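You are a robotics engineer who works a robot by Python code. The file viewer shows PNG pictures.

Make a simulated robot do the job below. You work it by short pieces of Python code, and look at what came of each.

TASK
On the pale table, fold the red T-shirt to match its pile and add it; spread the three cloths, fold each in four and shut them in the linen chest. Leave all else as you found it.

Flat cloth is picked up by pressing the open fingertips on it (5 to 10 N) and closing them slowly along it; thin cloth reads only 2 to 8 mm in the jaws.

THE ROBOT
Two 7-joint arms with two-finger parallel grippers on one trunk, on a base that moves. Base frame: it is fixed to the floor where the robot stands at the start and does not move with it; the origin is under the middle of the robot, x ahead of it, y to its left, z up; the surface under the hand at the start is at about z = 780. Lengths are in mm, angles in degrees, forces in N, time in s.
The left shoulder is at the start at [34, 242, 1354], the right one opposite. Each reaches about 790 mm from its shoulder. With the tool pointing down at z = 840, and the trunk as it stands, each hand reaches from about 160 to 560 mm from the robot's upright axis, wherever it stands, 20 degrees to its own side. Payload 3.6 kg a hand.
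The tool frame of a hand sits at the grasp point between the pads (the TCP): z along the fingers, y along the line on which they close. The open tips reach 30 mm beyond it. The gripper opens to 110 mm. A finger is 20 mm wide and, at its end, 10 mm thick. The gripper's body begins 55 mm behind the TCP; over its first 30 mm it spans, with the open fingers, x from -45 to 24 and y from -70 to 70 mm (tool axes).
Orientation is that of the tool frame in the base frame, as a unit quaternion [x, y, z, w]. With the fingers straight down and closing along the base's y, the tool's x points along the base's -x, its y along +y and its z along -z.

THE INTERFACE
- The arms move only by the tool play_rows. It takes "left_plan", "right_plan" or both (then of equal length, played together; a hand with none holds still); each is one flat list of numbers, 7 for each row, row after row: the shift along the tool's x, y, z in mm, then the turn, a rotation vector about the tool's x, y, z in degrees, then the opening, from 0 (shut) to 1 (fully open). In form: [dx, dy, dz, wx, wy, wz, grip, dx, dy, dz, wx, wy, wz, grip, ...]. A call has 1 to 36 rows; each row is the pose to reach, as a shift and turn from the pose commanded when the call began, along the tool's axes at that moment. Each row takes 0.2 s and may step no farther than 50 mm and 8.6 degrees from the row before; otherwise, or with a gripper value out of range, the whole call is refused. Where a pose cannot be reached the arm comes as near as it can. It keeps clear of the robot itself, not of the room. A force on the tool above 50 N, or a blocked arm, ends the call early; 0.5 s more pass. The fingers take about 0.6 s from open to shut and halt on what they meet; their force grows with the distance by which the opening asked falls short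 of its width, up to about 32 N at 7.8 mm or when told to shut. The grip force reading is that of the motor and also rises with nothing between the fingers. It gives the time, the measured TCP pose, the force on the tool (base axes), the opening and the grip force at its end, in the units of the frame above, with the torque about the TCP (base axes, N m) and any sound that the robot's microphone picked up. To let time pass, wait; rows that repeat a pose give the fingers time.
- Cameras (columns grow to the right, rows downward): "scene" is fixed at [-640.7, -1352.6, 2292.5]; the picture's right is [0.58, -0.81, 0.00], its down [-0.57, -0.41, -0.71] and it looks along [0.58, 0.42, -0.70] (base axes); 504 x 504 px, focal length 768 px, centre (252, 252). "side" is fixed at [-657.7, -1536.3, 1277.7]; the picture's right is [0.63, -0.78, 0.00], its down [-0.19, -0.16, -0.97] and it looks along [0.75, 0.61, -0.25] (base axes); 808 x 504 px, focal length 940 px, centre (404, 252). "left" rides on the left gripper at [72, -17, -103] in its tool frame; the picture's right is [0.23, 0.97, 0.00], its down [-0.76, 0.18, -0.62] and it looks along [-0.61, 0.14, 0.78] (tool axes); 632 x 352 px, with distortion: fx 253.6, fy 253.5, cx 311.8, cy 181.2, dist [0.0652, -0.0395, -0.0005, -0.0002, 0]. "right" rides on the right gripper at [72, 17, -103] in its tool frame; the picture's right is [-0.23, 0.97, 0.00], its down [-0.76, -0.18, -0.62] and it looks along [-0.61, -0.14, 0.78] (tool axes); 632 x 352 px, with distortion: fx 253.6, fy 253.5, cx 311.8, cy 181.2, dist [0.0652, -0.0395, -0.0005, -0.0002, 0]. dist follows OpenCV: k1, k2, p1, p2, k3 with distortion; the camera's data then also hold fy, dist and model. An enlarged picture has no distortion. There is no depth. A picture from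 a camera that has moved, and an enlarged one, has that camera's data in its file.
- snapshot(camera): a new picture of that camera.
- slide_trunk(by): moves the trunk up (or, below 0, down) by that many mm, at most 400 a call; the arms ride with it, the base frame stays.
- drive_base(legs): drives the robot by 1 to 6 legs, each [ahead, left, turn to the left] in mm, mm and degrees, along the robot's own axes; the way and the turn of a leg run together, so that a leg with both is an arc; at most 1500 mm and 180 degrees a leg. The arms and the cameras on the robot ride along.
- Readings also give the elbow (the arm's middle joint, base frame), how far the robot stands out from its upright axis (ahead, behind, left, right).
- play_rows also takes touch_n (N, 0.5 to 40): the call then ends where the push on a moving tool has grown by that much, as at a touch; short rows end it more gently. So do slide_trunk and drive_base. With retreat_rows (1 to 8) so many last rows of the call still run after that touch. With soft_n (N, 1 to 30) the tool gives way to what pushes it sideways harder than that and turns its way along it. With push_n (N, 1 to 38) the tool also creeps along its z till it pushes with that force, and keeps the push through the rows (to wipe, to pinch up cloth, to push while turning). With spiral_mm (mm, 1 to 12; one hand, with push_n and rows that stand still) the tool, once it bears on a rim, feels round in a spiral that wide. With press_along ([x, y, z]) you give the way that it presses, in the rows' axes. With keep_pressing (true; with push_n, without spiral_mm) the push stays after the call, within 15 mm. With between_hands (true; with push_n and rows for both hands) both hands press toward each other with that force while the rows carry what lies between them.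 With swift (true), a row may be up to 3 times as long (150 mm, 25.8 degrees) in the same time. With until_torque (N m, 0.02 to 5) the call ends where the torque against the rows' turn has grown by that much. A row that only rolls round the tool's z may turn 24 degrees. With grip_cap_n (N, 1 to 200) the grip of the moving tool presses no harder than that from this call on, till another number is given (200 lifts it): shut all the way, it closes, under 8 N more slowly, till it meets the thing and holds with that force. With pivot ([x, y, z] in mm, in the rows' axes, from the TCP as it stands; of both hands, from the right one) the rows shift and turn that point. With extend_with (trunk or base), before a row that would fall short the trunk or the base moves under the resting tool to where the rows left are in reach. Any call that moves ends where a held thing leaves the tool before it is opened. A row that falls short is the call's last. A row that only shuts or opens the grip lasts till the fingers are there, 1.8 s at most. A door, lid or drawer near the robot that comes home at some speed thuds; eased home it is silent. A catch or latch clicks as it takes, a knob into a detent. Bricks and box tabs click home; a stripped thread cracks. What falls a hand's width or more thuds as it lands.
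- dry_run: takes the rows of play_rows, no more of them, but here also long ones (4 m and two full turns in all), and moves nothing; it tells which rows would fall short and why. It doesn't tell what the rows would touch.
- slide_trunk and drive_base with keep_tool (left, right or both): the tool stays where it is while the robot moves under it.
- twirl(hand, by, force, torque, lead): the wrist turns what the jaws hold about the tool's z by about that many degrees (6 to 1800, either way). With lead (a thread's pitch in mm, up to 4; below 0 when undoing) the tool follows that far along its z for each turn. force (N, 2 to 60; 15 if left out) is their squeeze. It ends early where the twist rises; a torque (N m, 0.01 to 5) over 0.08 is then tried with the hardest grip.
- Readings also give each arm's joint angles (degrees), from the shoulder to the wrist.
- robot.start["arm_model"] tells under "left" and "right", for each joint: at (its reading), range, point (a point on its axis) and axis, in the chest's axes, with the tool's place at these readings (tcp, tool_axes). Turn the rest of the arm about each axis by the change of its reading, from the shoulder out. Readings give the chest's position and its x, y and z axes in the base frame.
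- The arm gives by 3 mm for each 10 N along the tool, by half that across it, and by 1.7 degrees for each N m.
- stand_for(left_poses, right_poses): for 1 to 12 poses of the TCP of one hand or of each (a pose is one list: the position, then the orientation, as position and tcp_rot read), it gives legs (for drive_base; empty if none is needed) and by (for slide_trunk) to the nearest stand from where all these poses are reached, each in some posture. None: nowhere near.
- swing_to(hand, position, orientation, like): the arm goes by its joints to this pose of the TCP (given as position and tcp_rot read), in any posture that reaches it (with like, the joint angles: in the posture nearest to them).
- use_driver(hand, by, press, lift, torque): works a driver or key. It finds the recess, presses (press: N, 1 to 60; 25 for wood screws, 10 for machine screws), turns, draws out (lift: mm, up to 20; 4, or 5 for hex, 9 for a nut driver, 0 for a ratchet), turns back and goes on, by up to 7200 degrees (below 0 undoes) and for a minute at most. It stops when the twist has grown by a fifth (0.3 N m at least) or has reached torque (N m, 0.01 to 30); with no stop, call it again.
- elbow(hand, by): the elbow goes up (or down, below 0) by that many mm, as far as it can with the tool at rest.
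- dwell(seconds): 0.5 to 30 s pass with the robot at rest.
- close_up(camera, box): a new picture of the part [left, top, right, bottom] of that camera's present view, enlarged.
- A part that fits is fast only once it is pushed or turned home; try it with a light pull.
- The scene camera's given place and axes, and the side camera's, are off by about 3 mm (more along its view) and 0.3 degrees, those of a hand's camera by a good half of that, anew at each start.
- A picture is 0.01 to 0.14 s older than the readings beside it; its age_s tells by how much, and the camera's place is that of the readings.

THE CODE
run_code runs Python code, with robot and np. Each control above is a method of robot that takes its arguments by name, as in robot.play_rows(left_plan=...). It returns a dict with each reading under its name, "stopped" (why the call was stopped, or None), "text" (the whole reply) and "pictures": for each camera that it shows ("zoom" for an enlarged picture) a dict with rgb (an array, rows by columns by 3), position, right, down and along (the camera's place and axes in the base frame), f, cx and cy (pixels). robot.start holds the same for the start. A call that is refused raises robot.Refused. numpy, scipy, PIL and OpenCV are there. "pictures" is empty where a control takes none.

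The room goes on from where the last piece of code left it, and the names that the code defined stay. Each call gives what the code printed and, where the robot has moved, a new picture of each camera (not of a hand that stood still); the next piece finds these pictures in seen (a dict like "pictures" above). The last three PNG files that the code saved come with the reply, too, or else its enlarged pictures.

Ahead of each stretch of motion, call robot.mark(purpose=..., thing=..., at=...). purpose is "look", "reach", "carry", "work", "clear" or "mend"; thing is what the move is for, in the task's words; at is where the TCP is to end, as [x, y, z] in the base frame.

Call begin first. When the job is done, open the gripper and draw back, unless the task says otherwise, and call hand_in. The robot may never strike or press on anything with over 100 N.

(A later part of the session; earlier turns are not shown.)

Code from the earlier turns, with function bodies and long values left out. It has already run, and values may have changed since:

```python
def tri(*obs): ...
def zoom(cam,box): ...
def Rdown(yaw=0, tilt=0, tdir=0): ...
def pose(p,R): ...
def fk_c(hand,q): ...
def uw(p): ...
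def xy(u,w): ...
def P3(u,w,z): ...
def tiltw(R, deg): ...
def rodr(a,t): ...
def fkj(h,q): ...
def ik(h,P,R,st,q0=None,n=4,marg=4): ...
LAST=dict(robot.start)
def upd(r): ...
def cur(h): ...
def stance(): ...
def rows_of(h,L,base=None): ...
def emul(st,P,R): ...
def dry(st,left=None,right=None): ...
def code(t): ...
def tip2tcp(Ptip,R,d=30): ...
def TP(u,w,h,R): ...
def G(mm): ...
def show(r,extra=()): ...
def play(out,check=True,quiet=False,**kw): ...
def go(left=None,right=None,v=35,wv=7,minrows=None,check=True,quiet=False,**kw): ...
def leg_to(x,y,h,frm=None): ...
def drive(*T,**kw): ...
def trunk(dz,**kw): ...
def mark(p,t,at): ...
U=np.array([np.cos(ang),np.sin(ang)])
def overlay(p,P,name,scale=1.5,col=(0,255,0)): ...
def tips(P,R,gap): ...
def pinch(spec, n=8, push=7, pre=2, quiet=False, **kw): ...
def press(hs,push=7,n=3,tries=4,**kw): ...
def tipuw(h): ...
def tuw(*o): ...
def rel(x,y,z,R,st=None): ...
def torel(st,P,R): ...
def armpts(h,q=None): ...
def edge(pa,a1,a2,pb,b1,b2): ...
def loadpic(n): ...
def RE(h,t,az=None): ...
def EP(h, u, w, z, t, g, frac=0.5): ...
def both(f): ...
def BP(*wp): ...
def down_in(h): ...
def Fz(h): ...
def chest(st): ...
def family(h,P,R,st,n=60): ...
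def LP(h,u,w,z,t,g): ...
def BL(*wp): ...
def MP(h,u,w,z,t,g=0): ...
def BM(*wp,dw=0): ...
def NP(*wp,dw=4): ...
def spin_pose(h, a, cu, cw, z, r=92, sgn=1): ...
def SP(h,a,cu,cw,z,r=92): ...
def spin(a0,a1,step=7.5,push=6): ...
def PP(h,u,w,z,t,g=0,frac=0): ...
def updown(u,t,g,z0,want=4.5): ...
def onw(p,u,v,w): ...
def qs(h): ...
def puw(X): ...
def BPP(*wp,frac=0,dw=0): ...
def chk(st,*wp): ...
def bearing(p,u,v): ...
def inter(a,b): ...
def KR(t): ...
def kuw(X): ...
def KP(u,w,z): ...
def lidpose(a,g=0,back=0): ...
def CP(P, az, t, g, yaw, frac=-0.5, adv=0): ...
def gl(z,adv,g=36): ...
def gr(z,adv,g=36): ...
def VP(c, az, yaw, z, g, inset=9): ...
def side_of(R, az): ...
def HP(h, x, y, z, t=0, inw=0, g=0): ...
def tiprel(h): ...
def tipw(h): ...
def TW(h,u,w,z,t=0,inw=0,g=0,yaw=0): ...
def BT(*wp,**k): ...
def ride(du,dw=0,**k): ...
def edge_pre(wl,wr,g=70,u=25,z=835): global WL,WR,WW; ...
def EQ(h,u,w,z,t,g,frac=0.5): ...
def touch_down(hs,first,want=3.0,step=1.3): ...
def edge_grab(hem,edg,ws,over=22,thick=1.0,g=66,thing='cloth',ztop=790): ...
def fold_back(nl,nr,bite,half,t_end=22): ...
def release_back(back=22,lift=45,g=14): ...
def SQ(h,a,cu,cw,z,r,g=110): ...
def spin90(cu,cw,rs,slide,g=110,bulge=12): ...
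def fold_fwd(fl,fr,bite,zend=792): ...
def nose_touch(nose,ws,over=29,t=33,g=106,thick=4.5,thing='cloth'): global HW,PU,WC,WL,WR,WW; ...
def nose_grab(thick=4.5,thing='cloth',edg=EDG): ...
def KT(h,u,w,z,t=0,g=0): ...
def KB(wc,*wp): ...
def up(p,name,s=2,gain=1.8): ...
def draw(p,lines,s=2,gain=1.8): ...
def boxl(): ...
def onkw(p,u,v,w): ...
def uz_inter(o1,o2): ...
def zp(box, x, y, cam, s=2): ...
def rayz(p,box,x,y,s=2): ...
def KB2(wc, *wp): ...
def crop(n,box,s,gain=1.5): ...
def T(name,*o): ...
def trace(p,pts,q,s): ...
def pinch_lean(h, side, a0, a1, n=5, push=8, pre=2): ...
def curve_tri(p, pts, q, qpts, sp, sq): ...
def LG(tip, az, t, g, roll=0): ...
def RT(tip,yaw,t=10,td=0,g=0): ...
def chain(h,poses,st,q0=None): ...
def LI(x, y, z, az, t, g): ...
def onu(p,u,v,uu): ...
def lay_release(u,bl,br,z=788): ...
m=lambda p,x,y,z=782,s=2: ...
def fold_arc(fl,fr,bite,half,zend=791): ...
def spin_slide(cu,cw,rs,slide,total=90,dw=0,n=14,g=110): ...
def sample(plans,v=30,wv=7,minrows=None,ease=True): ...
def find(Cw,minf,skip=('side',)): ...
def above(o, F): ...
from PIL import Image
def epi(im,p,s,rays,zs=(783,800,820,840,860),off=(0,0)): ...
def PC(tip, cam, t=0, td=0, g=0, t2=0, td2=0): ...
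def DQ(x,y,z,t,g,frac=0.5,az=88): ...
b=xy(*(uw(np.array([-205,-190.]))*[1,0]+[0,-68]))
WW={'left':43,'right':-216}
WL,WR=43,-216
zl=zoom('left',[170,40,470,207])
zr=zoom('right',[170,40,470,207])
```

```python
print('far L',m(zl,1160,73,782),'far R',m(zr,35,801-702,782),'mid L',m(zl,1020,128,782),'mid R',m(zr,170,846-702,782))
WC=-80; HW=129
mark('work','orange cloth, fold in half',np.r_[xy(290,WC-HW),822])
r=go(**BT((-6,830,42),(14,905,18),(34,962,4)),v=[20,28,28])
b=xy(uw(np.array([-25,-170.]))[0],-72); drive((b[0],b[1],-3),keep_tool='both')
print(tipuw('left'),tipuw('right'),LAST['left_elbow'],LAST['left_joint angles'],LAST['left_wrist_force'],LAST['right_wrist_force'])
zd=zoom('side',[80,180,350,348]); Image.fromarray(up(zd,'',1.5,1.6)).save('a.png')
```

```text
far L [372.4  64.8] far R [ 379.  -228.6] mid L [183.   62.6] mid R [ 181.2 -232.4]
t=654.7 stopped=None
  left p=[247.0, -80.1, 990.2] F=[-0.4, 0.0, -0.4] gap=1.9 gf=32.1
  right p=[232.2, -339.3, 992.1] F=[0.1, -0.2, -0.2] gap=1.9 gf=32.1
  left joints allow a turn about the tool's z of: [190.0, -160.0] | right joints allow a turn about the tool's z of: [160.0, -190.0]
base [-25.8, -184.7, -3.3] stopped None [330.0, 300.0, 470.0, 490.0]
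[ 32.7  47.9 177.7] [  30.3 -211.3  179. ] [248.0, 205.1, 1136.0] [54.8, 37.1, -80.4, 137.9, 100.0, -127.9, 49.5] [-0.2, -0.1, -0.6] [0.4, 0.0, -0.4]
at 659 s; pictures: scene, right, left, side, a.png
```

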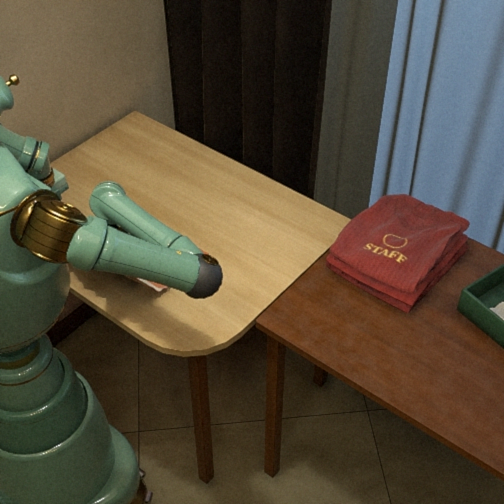

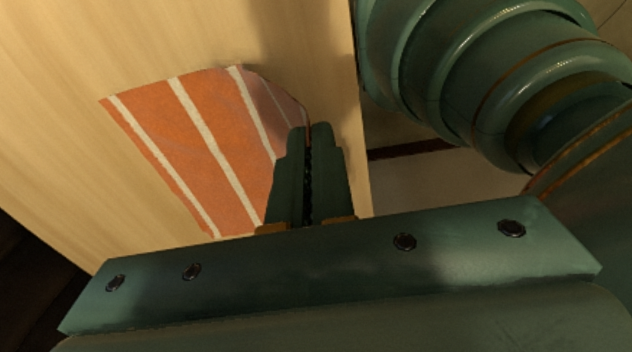

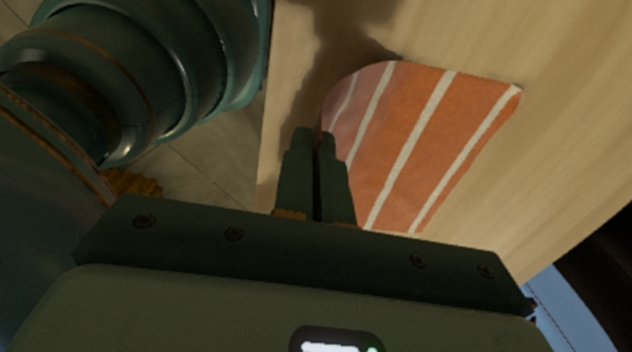

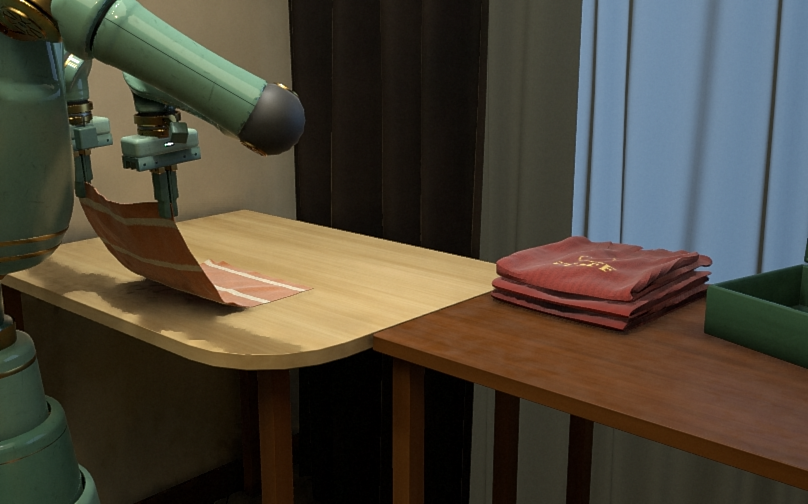

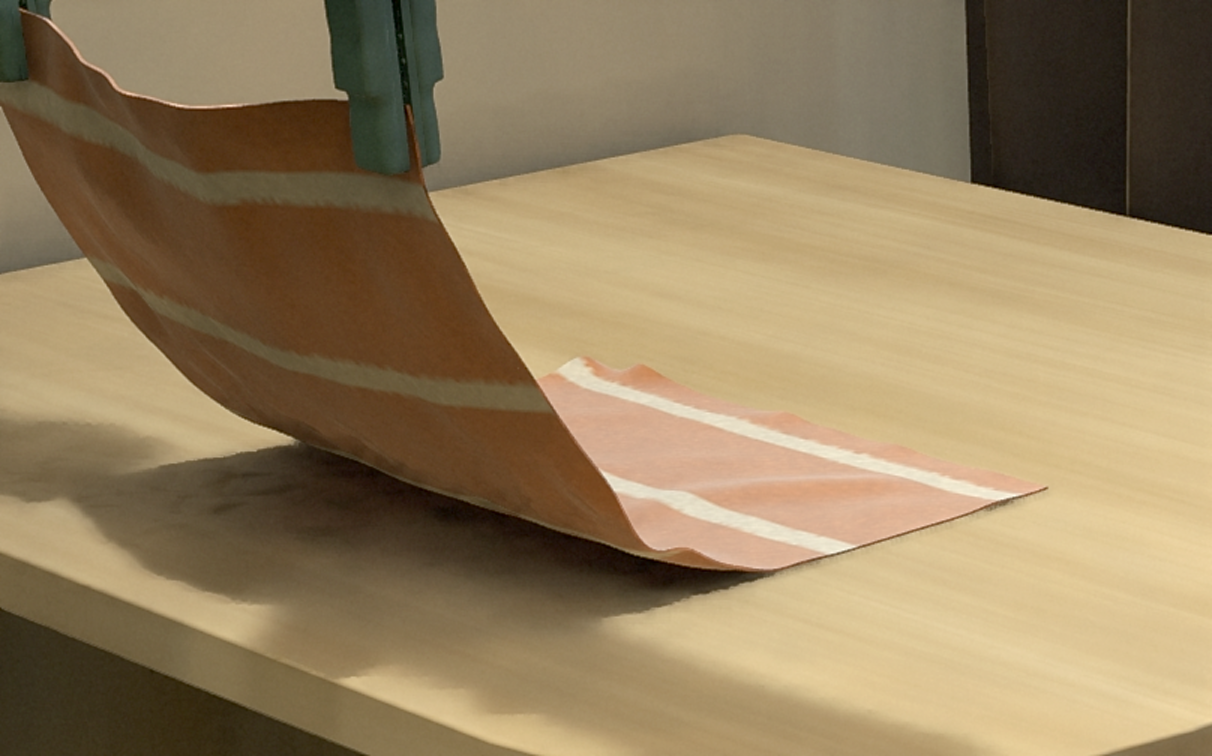

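```python
zl=zoom('left',[370,45,570,156]); zr=zoom('right',[70,50,270,161])
Image.fromarray(up(zl,'',2,1.6)).save('a.png'); Image.fromarray(up(zr,'',2,1.6)).save('b.png')
```

```text
at 659 s; pictures: a.png, b.png
```

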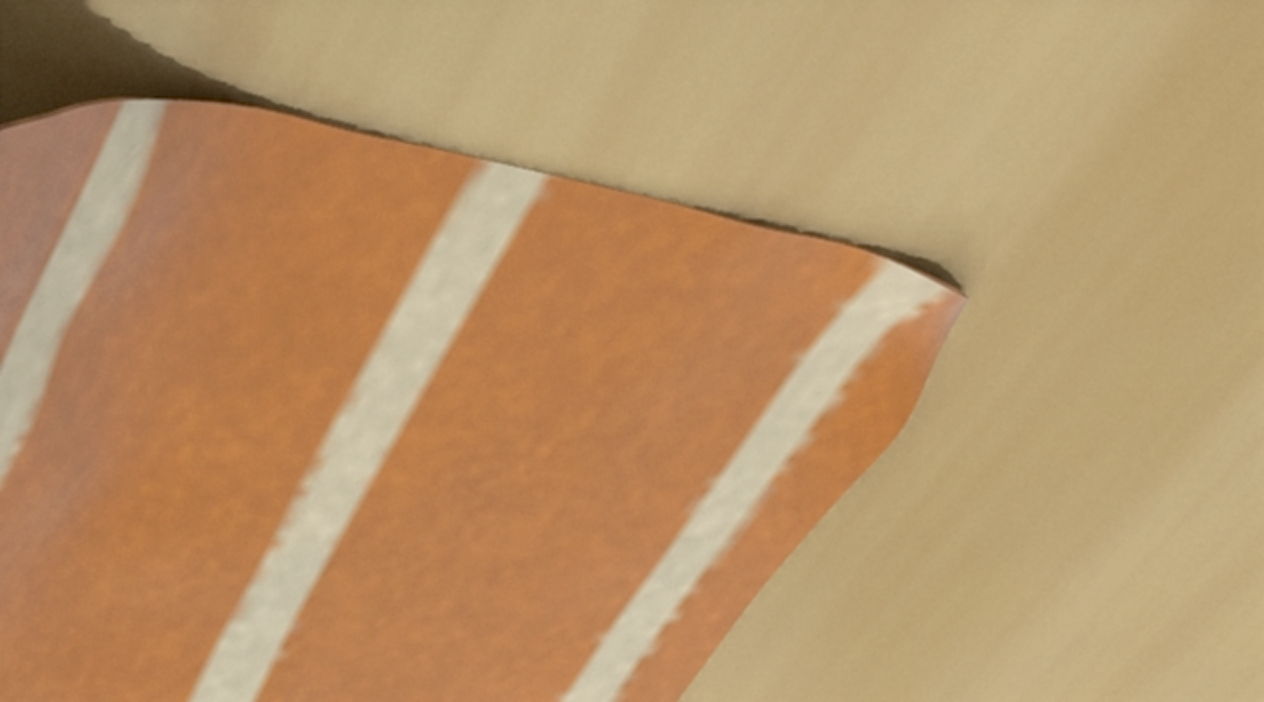

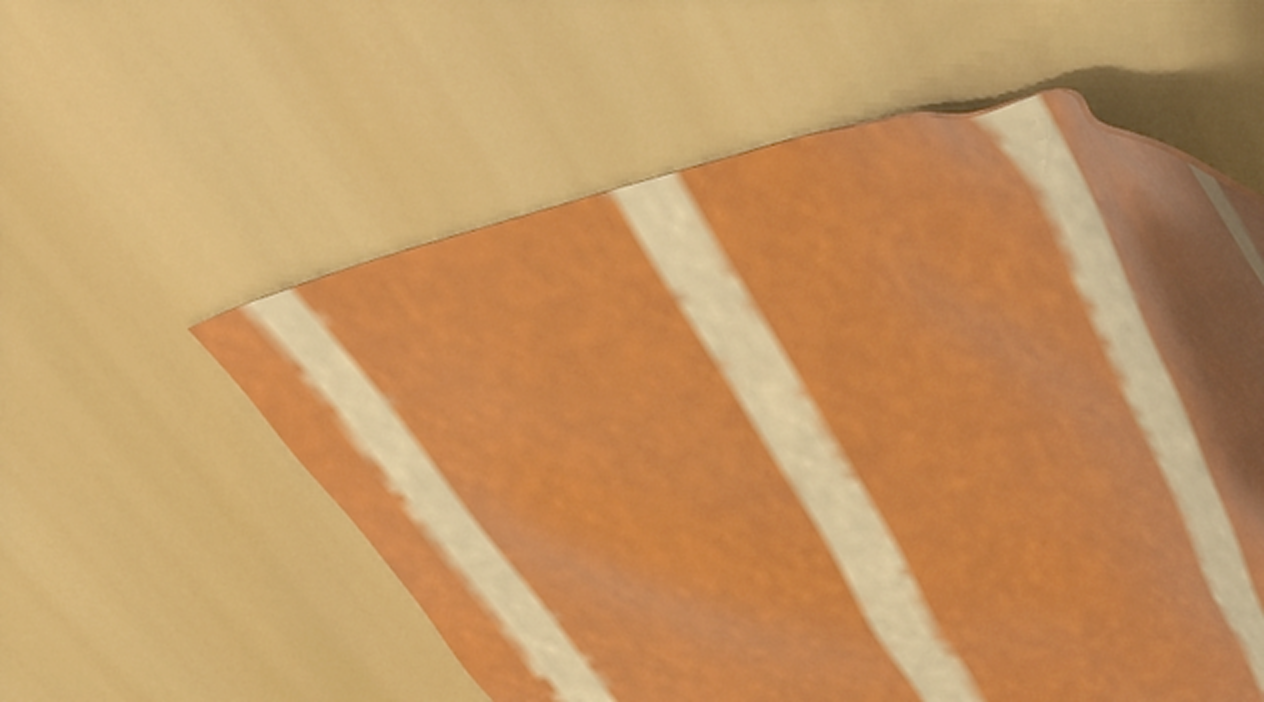

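```python
fl=m(zl,966,295,784); fr=m(zr,189,328,782); print(fl,fr,'L side',m(zl,800,232),m(zl,515,167),m(zl,300,115),'L hem',m(zl,800,550),m(zl,682,698),'R side',m(zr,645,181),m(zr,900,114),'R hem',m(zr,490,698))
wl_=m(zl,800,232)[1]; ul=m(zl,800,550)[0]
pl,rl=fold_arc((ul,wl_),(fr[0],fr[1]),34,207,zend=792)
print({h:len(v) for h,v in pl.items()},dry(None,**{h:pl[h]+rl[h] for h in pl}),[uw(pl[h][-1][0]) for h in pl])
mark('work','orange cloth, fold in half',pl['right'][-1][0])
r=go(**pl,v=[30,34,30,20,10])
zl=zoom('left',[170,40,470,207]); zr=zoom('right',[170,40,470,207])
Image.fromarray(np.vstack([up(zl,'',2,1.6),up(zr,'',2,1.6)])).save('a.png')
zd=zoom('side',[120,200,350,343]); Image.fromarray(up(zd,'',1.5,1.6)).save('b.png')
```

```text
[316.8  66.4] [ 328.6 -221.3] L side [275.5  70. ] [211.6  69.3] [166.2  69.3] L hem [324.1   7.9] [322.4 -33.1] R side [ 213.8 -227. ] [ 158.2 -227.4] R hem [ 324.9 -124. ]
{'left': 5, 'right': 5} every row is in reach [array([292.2,  53.3]), array([ 296.7, -204.6])]
t=662.3 stopped=None
  left p=[507.4, -89.7, 823.2] F=[-0.3, -0.3, 3.0] gap=1.9 gf=32.0
  right p=[497.5, -348.0, 821.1] F=[0.4, 0.1, 0.2] gap=1.9 gf=32.6
  left joints allow a turn about the tool's z of: [140.0, -210.0] | right joints allow a turn about the tool's z of: [210.0, -130.0]
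at 662 s; pictures: scene, right, left, side, a.png, b.png
```

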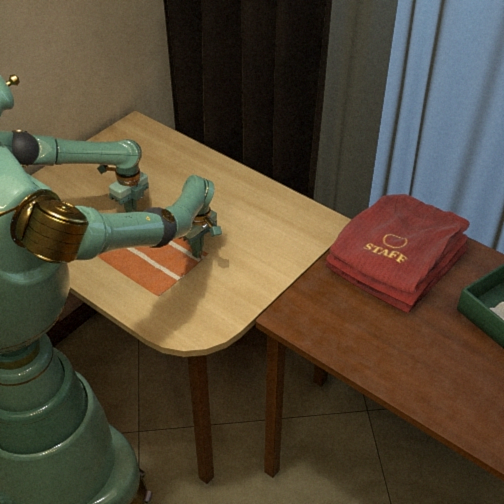

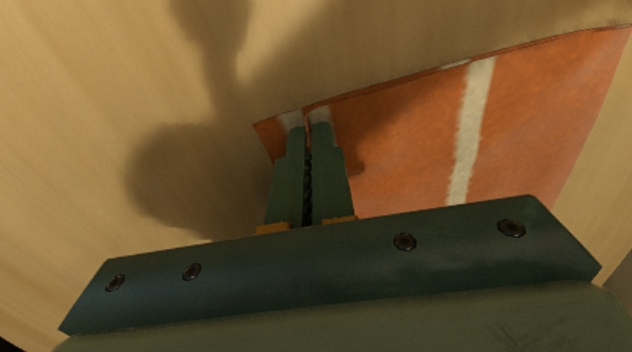

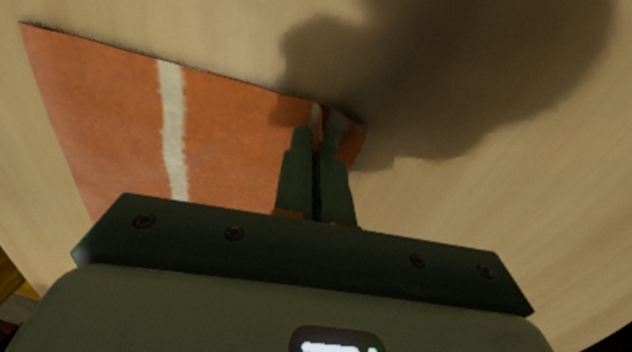

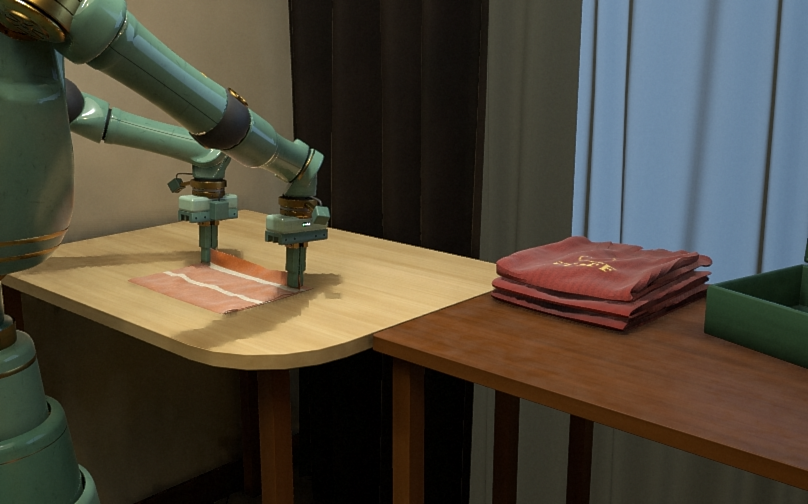

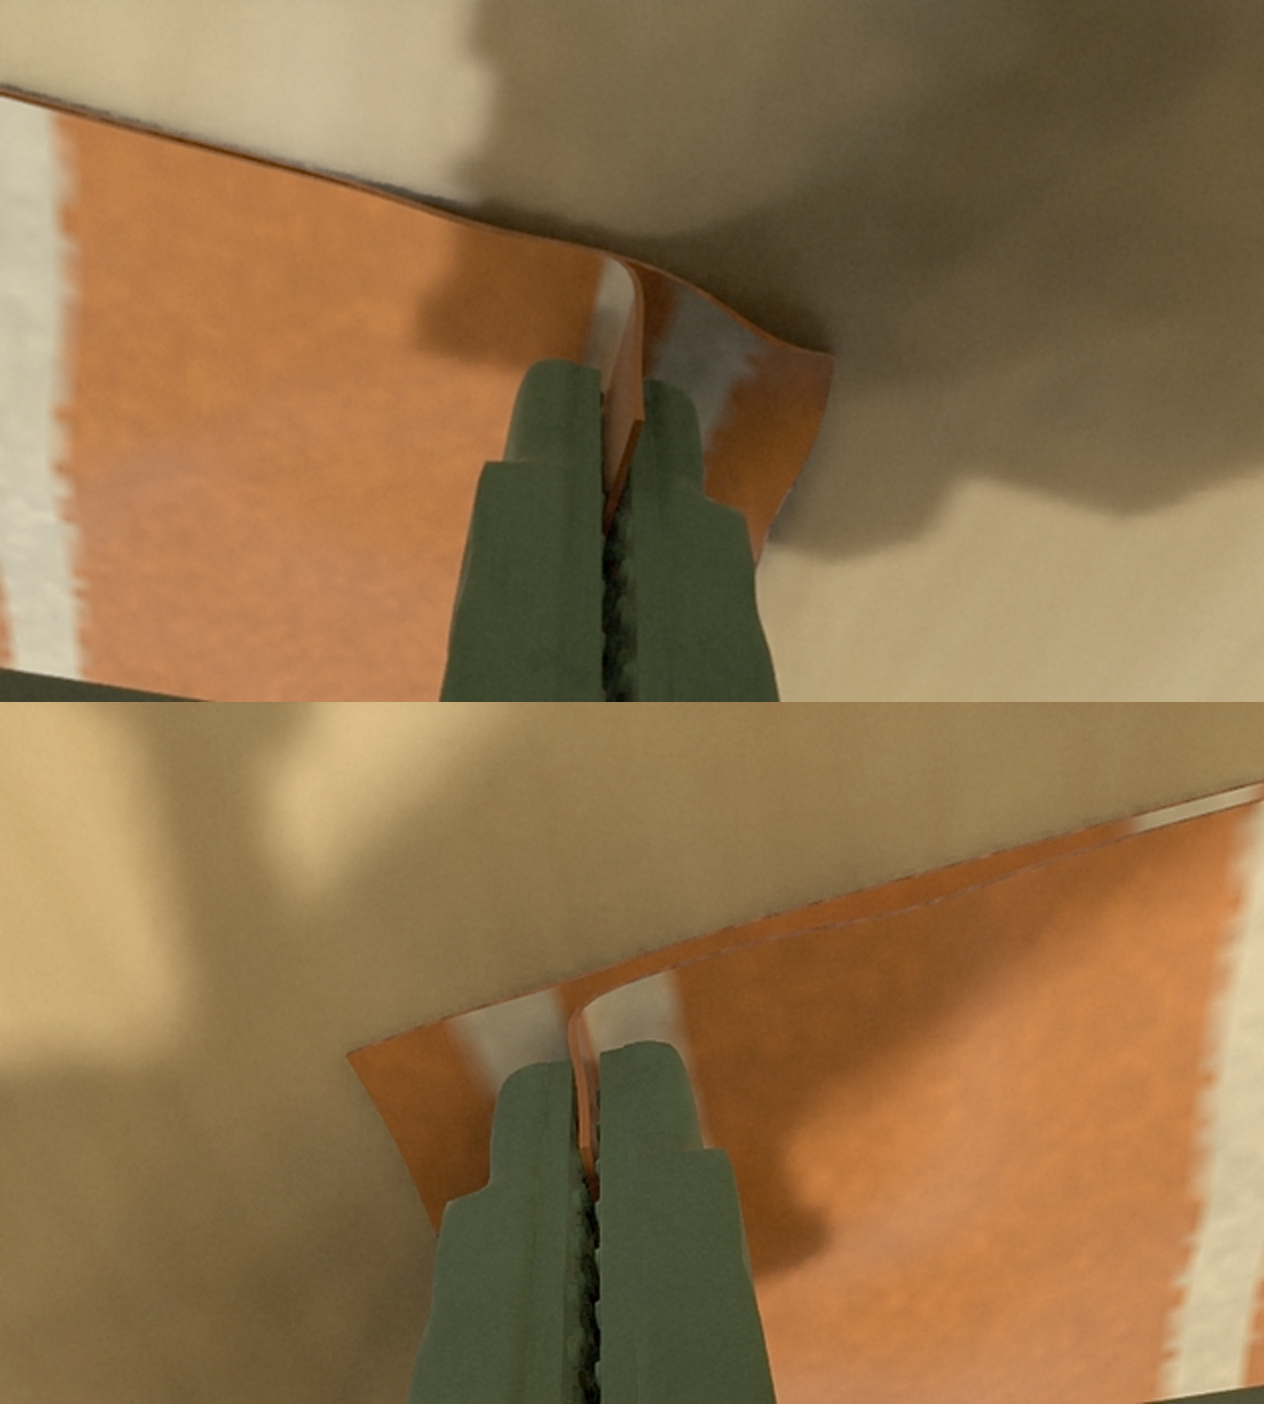

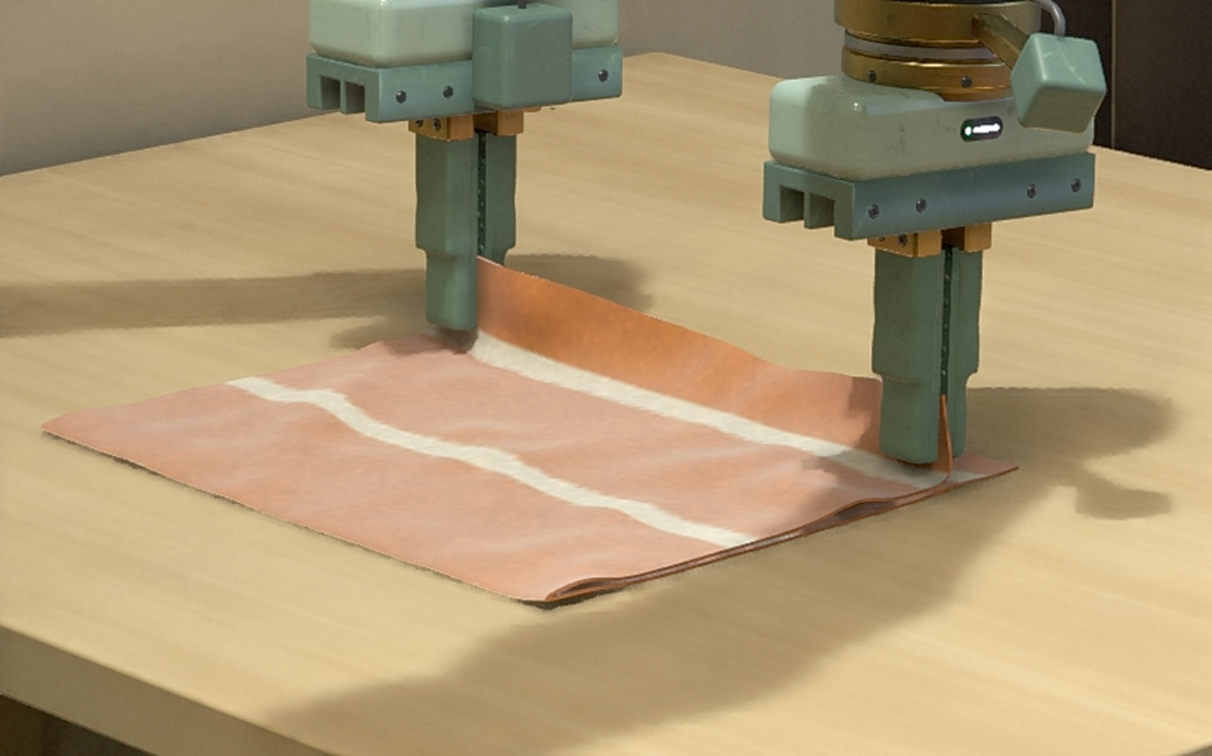

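```python
rl2={}
for h,dz in (('left',5.0),('right',2.0)):
    L=rl[h]; rl2[h]=[(L[0][0]+[0,0,dz],L[0][1],L[0][2]),(L[1][0]+[0,0,dz]-np.r_[U,0]*4,L[1][1],L[1][2]),L[2]]
mark('clear','orange cloth',rl2['right'][-1][0])
r=go(**rl2,v=[8,16,26],minrows=[2,1.5,1])
zl=zoom('left',[20,10,400,221]); zr=zoom('right',[240,10,620,221])
Image.fromarray(np.vstack([up(zl,'',2,1.6),up(zr,'',2,1.6)])).save('a.png')
zd=zoom('side',[120,200,350,343]); Image.fromarray(up(zd,'',1.5,1.6)).save('b.png')
```

```text
t=664.1 stopped=None
  left p=[536.0, -90.8, 875.0] F=[-0.3, -0.3, -0.3] gap=40.0 gf=0.0
  right p=[527.3, -349.5, 876.6] F=[0.2, -0.6, -0.4] gap=40.0 gf=0.0
  left joints allow a turn about the tool's z of: [150.0, -220.0] | right joints allow a turn about the tool's z of: [220.0, -150.0]
at 664 s; pictures: scene, right, left, side, a.png, b.png
```

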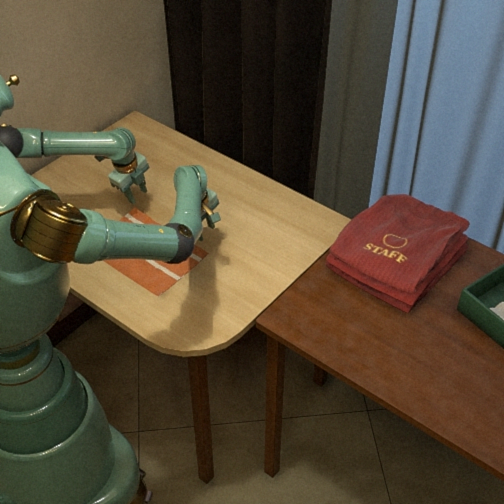

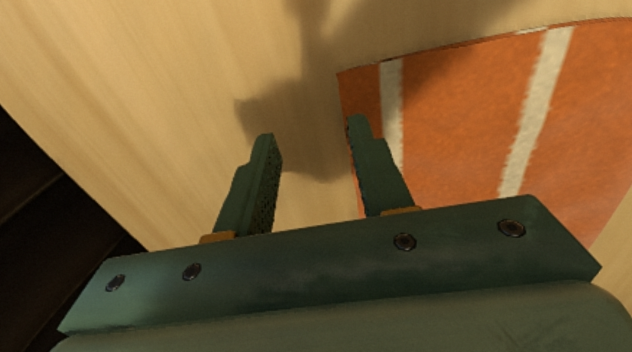

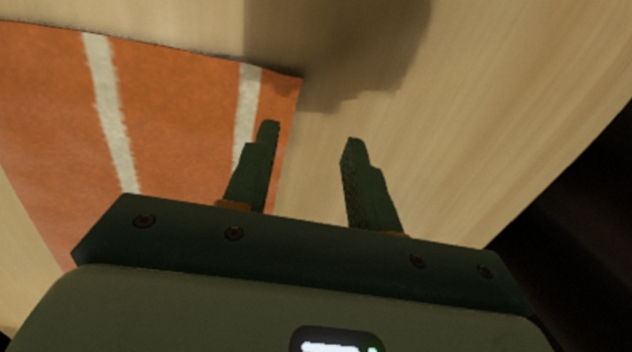

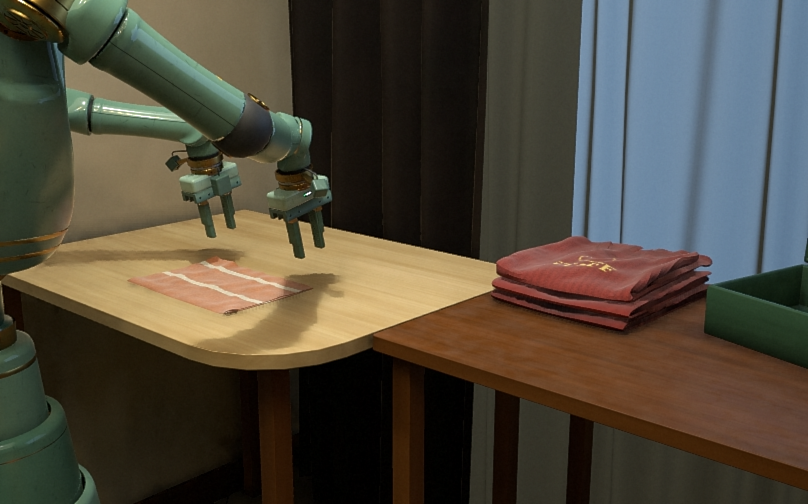

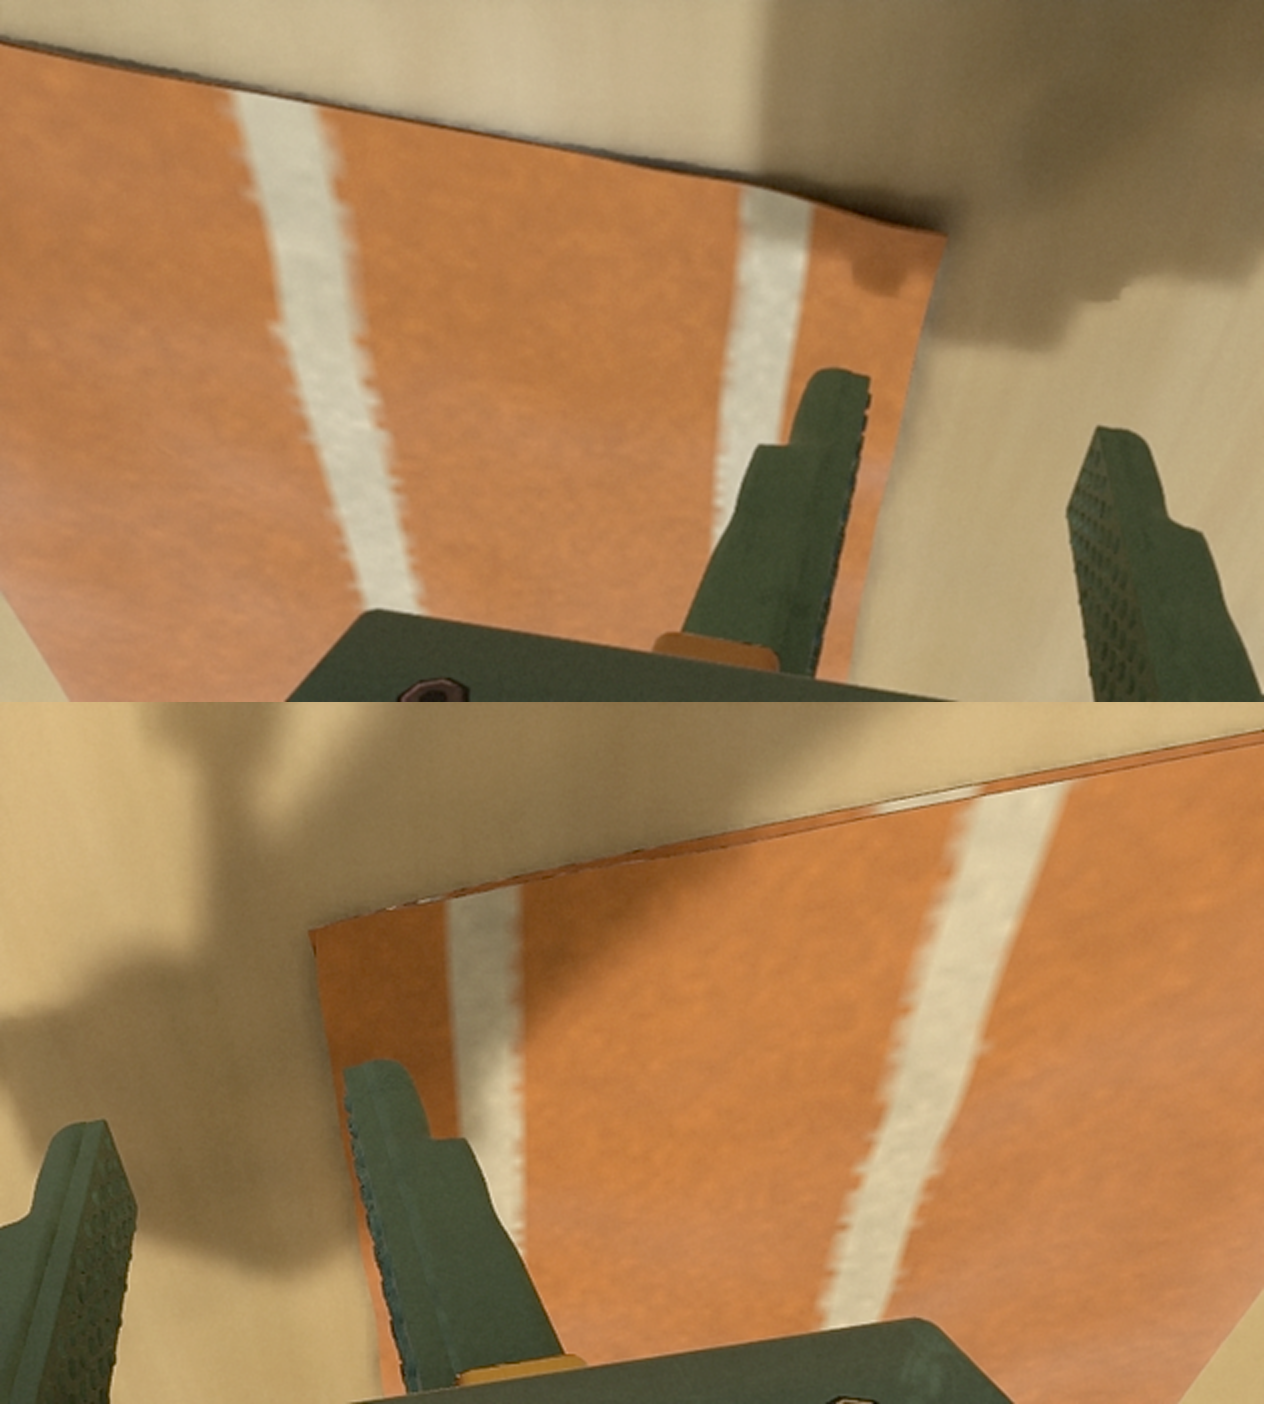

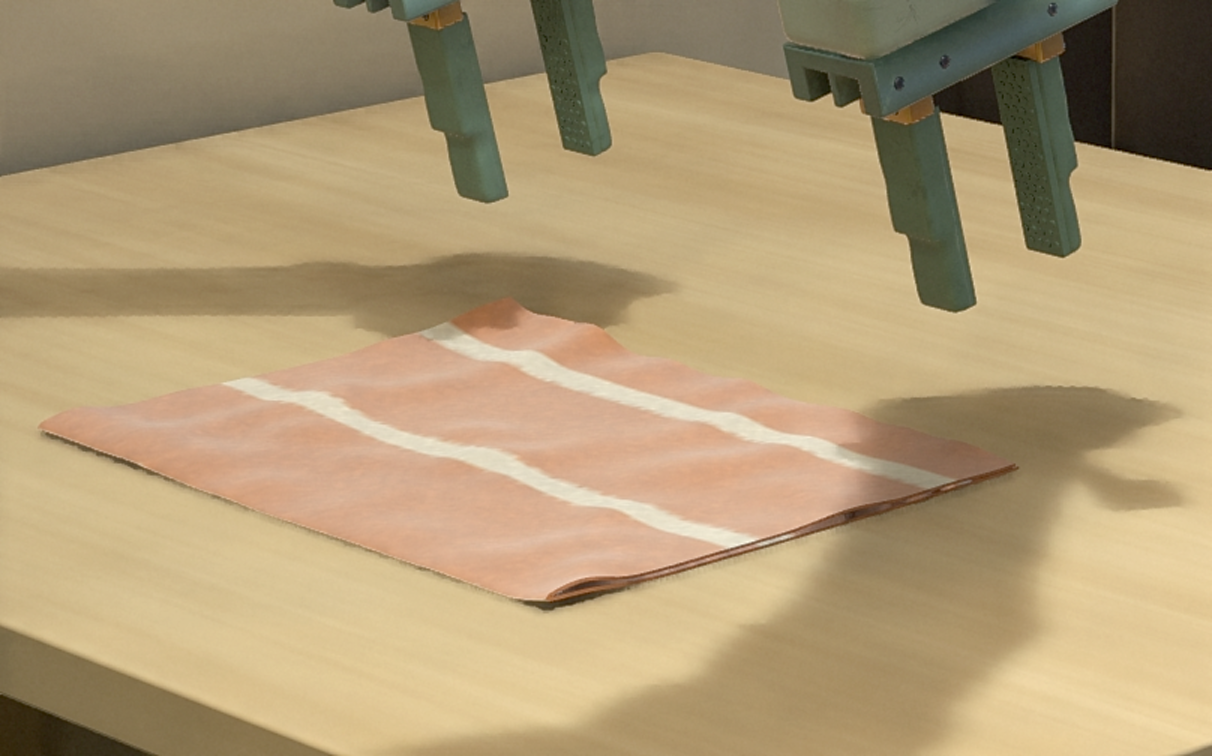

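```python
print('L',m(zl,946,235,787),m(zl,0,42,784),m(zl,20,625,787),'R',m(zr,311,930-702,784),m(zr,1260,731-702,783),m(zr,1200,1380-702,787))
cu,cw=222,-78
mark('reach','orange cloth',SQ('right',90,cu,cw,785,95)[0])
go(**{h:[SQ(h,90,cu+30,cw,828,104,95),SQ(h,90,cu,cw,800,95),SQ(h,90,cu,cw,787,95)] for h in WW},v=[26,22,10],minrows=[2,2,1],quiet=True)
press(list(WW),5,3)
```

```text
L [330.3  69.3] [169.  73.] [126.6 -57.4] R [ 323.8 -220.5] [ 164.8 -225.6] [118.2 -74.8]
press [('left', 813.4, [-0.3, -0.3, 4.9]), ('right', 813.2, [-0.4, -0.8, 4.2])] 667.2
at 667 s; pictures: scene, right, left, side
```

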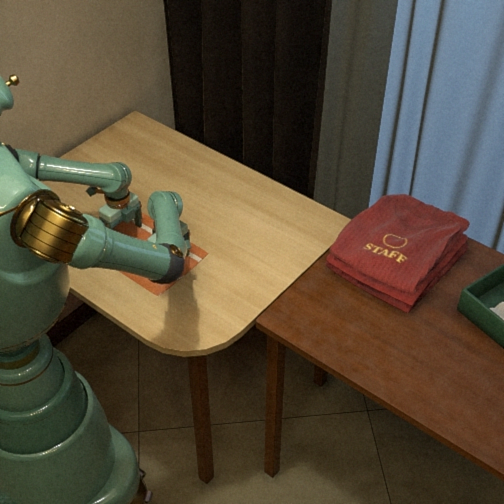

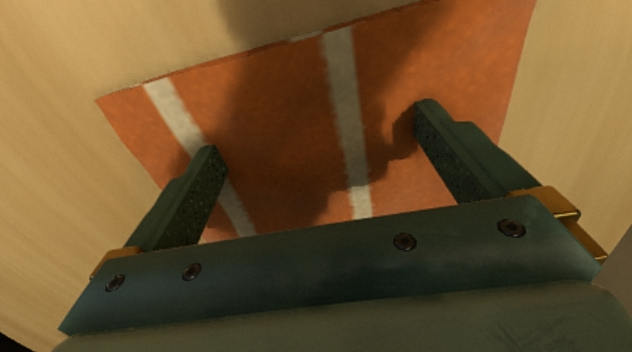

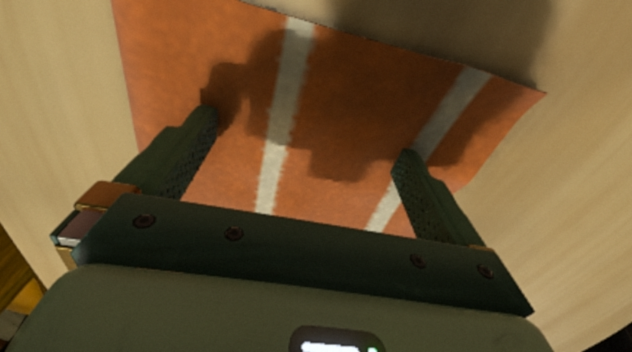

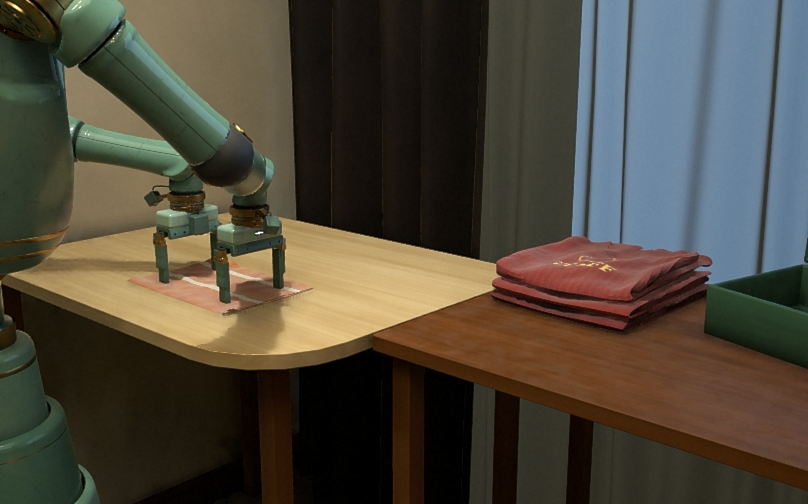

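```python
mark('work','orange cloth, turn a quarter',SQ('right',181,153,cw+10,783,95)[0])
r=spin_slide(cu,cw,95,69,91,dw=10)
print(LAST['left_elbow'],LAST['left_joint angles'],LAST['right_joint angles'])
```

```text
t=670.7 stopped=None
  left p=[267.3, -199.9, 812.8] F=[1.5, 1.1, 2.9] gap=109.9 gf=0.1
  right p=[456.7, -206.6, 813.6] F=[-0.6, -1.3, 3.7] gap=109.9 gf=0.0
  left joints allow a turn about the tool's z of: [290.0, -80.0] | right joints allow a turn about the tool's z of: [290.0, -60.0]
[142.0, 61.0, 1007.2] [22.4, 7.5, -63.0, 92.8, 58.8, -116.4, 103.2] [54.4, -8.6, -72.7, 36.4, 73.3, -85.6, -110.6]
at 671 s; pictures: scene, right, left, side
```

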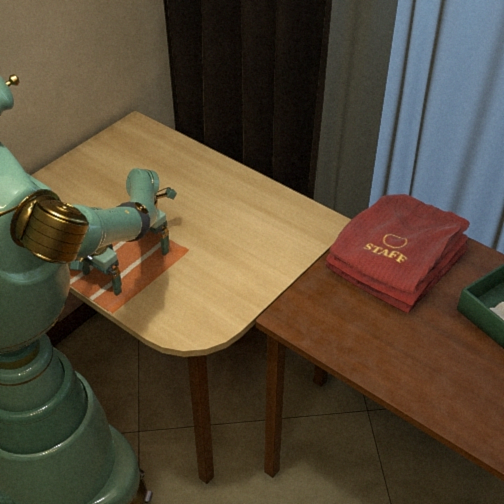

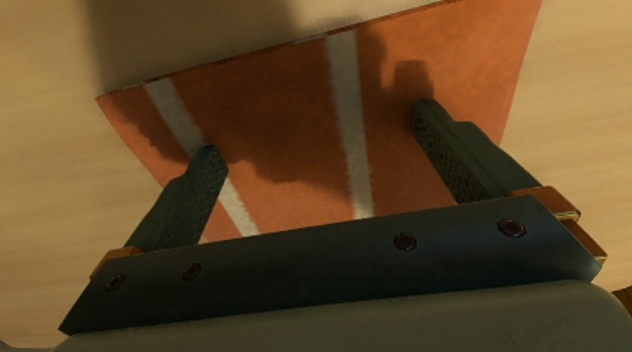

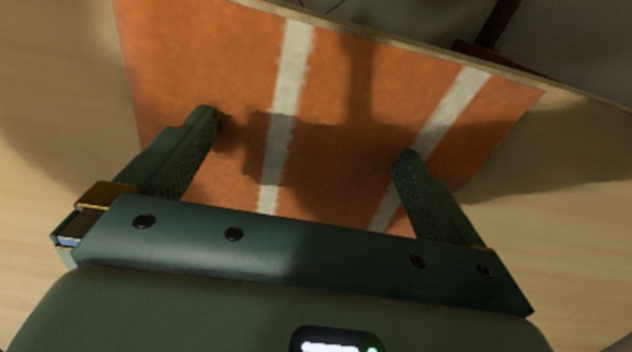

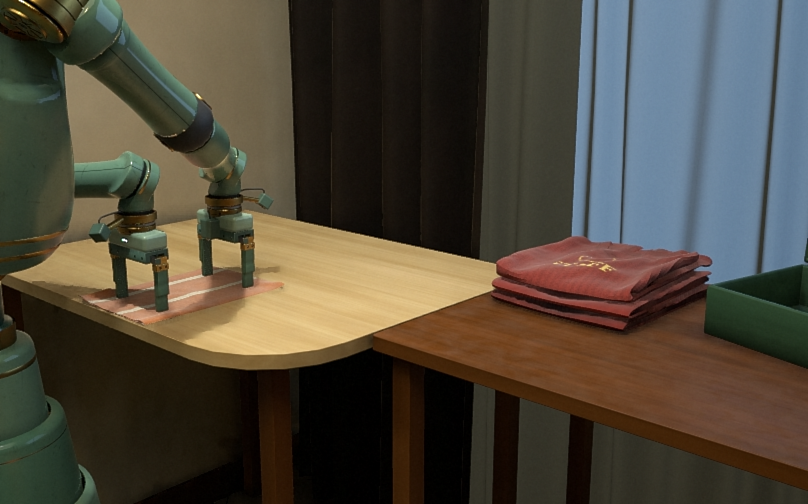

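```python
mark('reach','orange cloth, near corners',EQ('right',25,-151,790,50,66)[0])
go(**{h:[SQ(h,181,153,-68,812,95,110),SQ(h,160,165,-68,850,95,95),SQ(h,125,195,-68,868,95,80),SQ(h,90,235,-69,875,88,66)] for h in WW},v=[16,30,34,34],wv=7.8,quiet=True)
b=xy(uw(np.array([-205,-170.]))[0],-69); drive((b[0],b[1],-3))
edge_pre(12,-151,g=66,u=22,z=830)
print(LAST['left_elbow'],LAST['left_joint angles'])
zl=zoom('left',[170,40,470,207]); zr=zoom('right',[170,40,470,207])
Image.fromarray(up(zl,'',2,1.6)).save('a.png'); Image.fromarray(up(zr,'',2,1.6)).save('b.png')
```

```text
base [-207.7, -179.7, -3.1] stopped None [530.0, 310.0, 370.0, 380.0]
[-34.9, 158.9, 1023.9] [24.6, 24.1, -77.8, 97.7, -0.9, -83.6, 21.1]
at 678 s; pictures: scene, right, left, side, a.png, b.png
```

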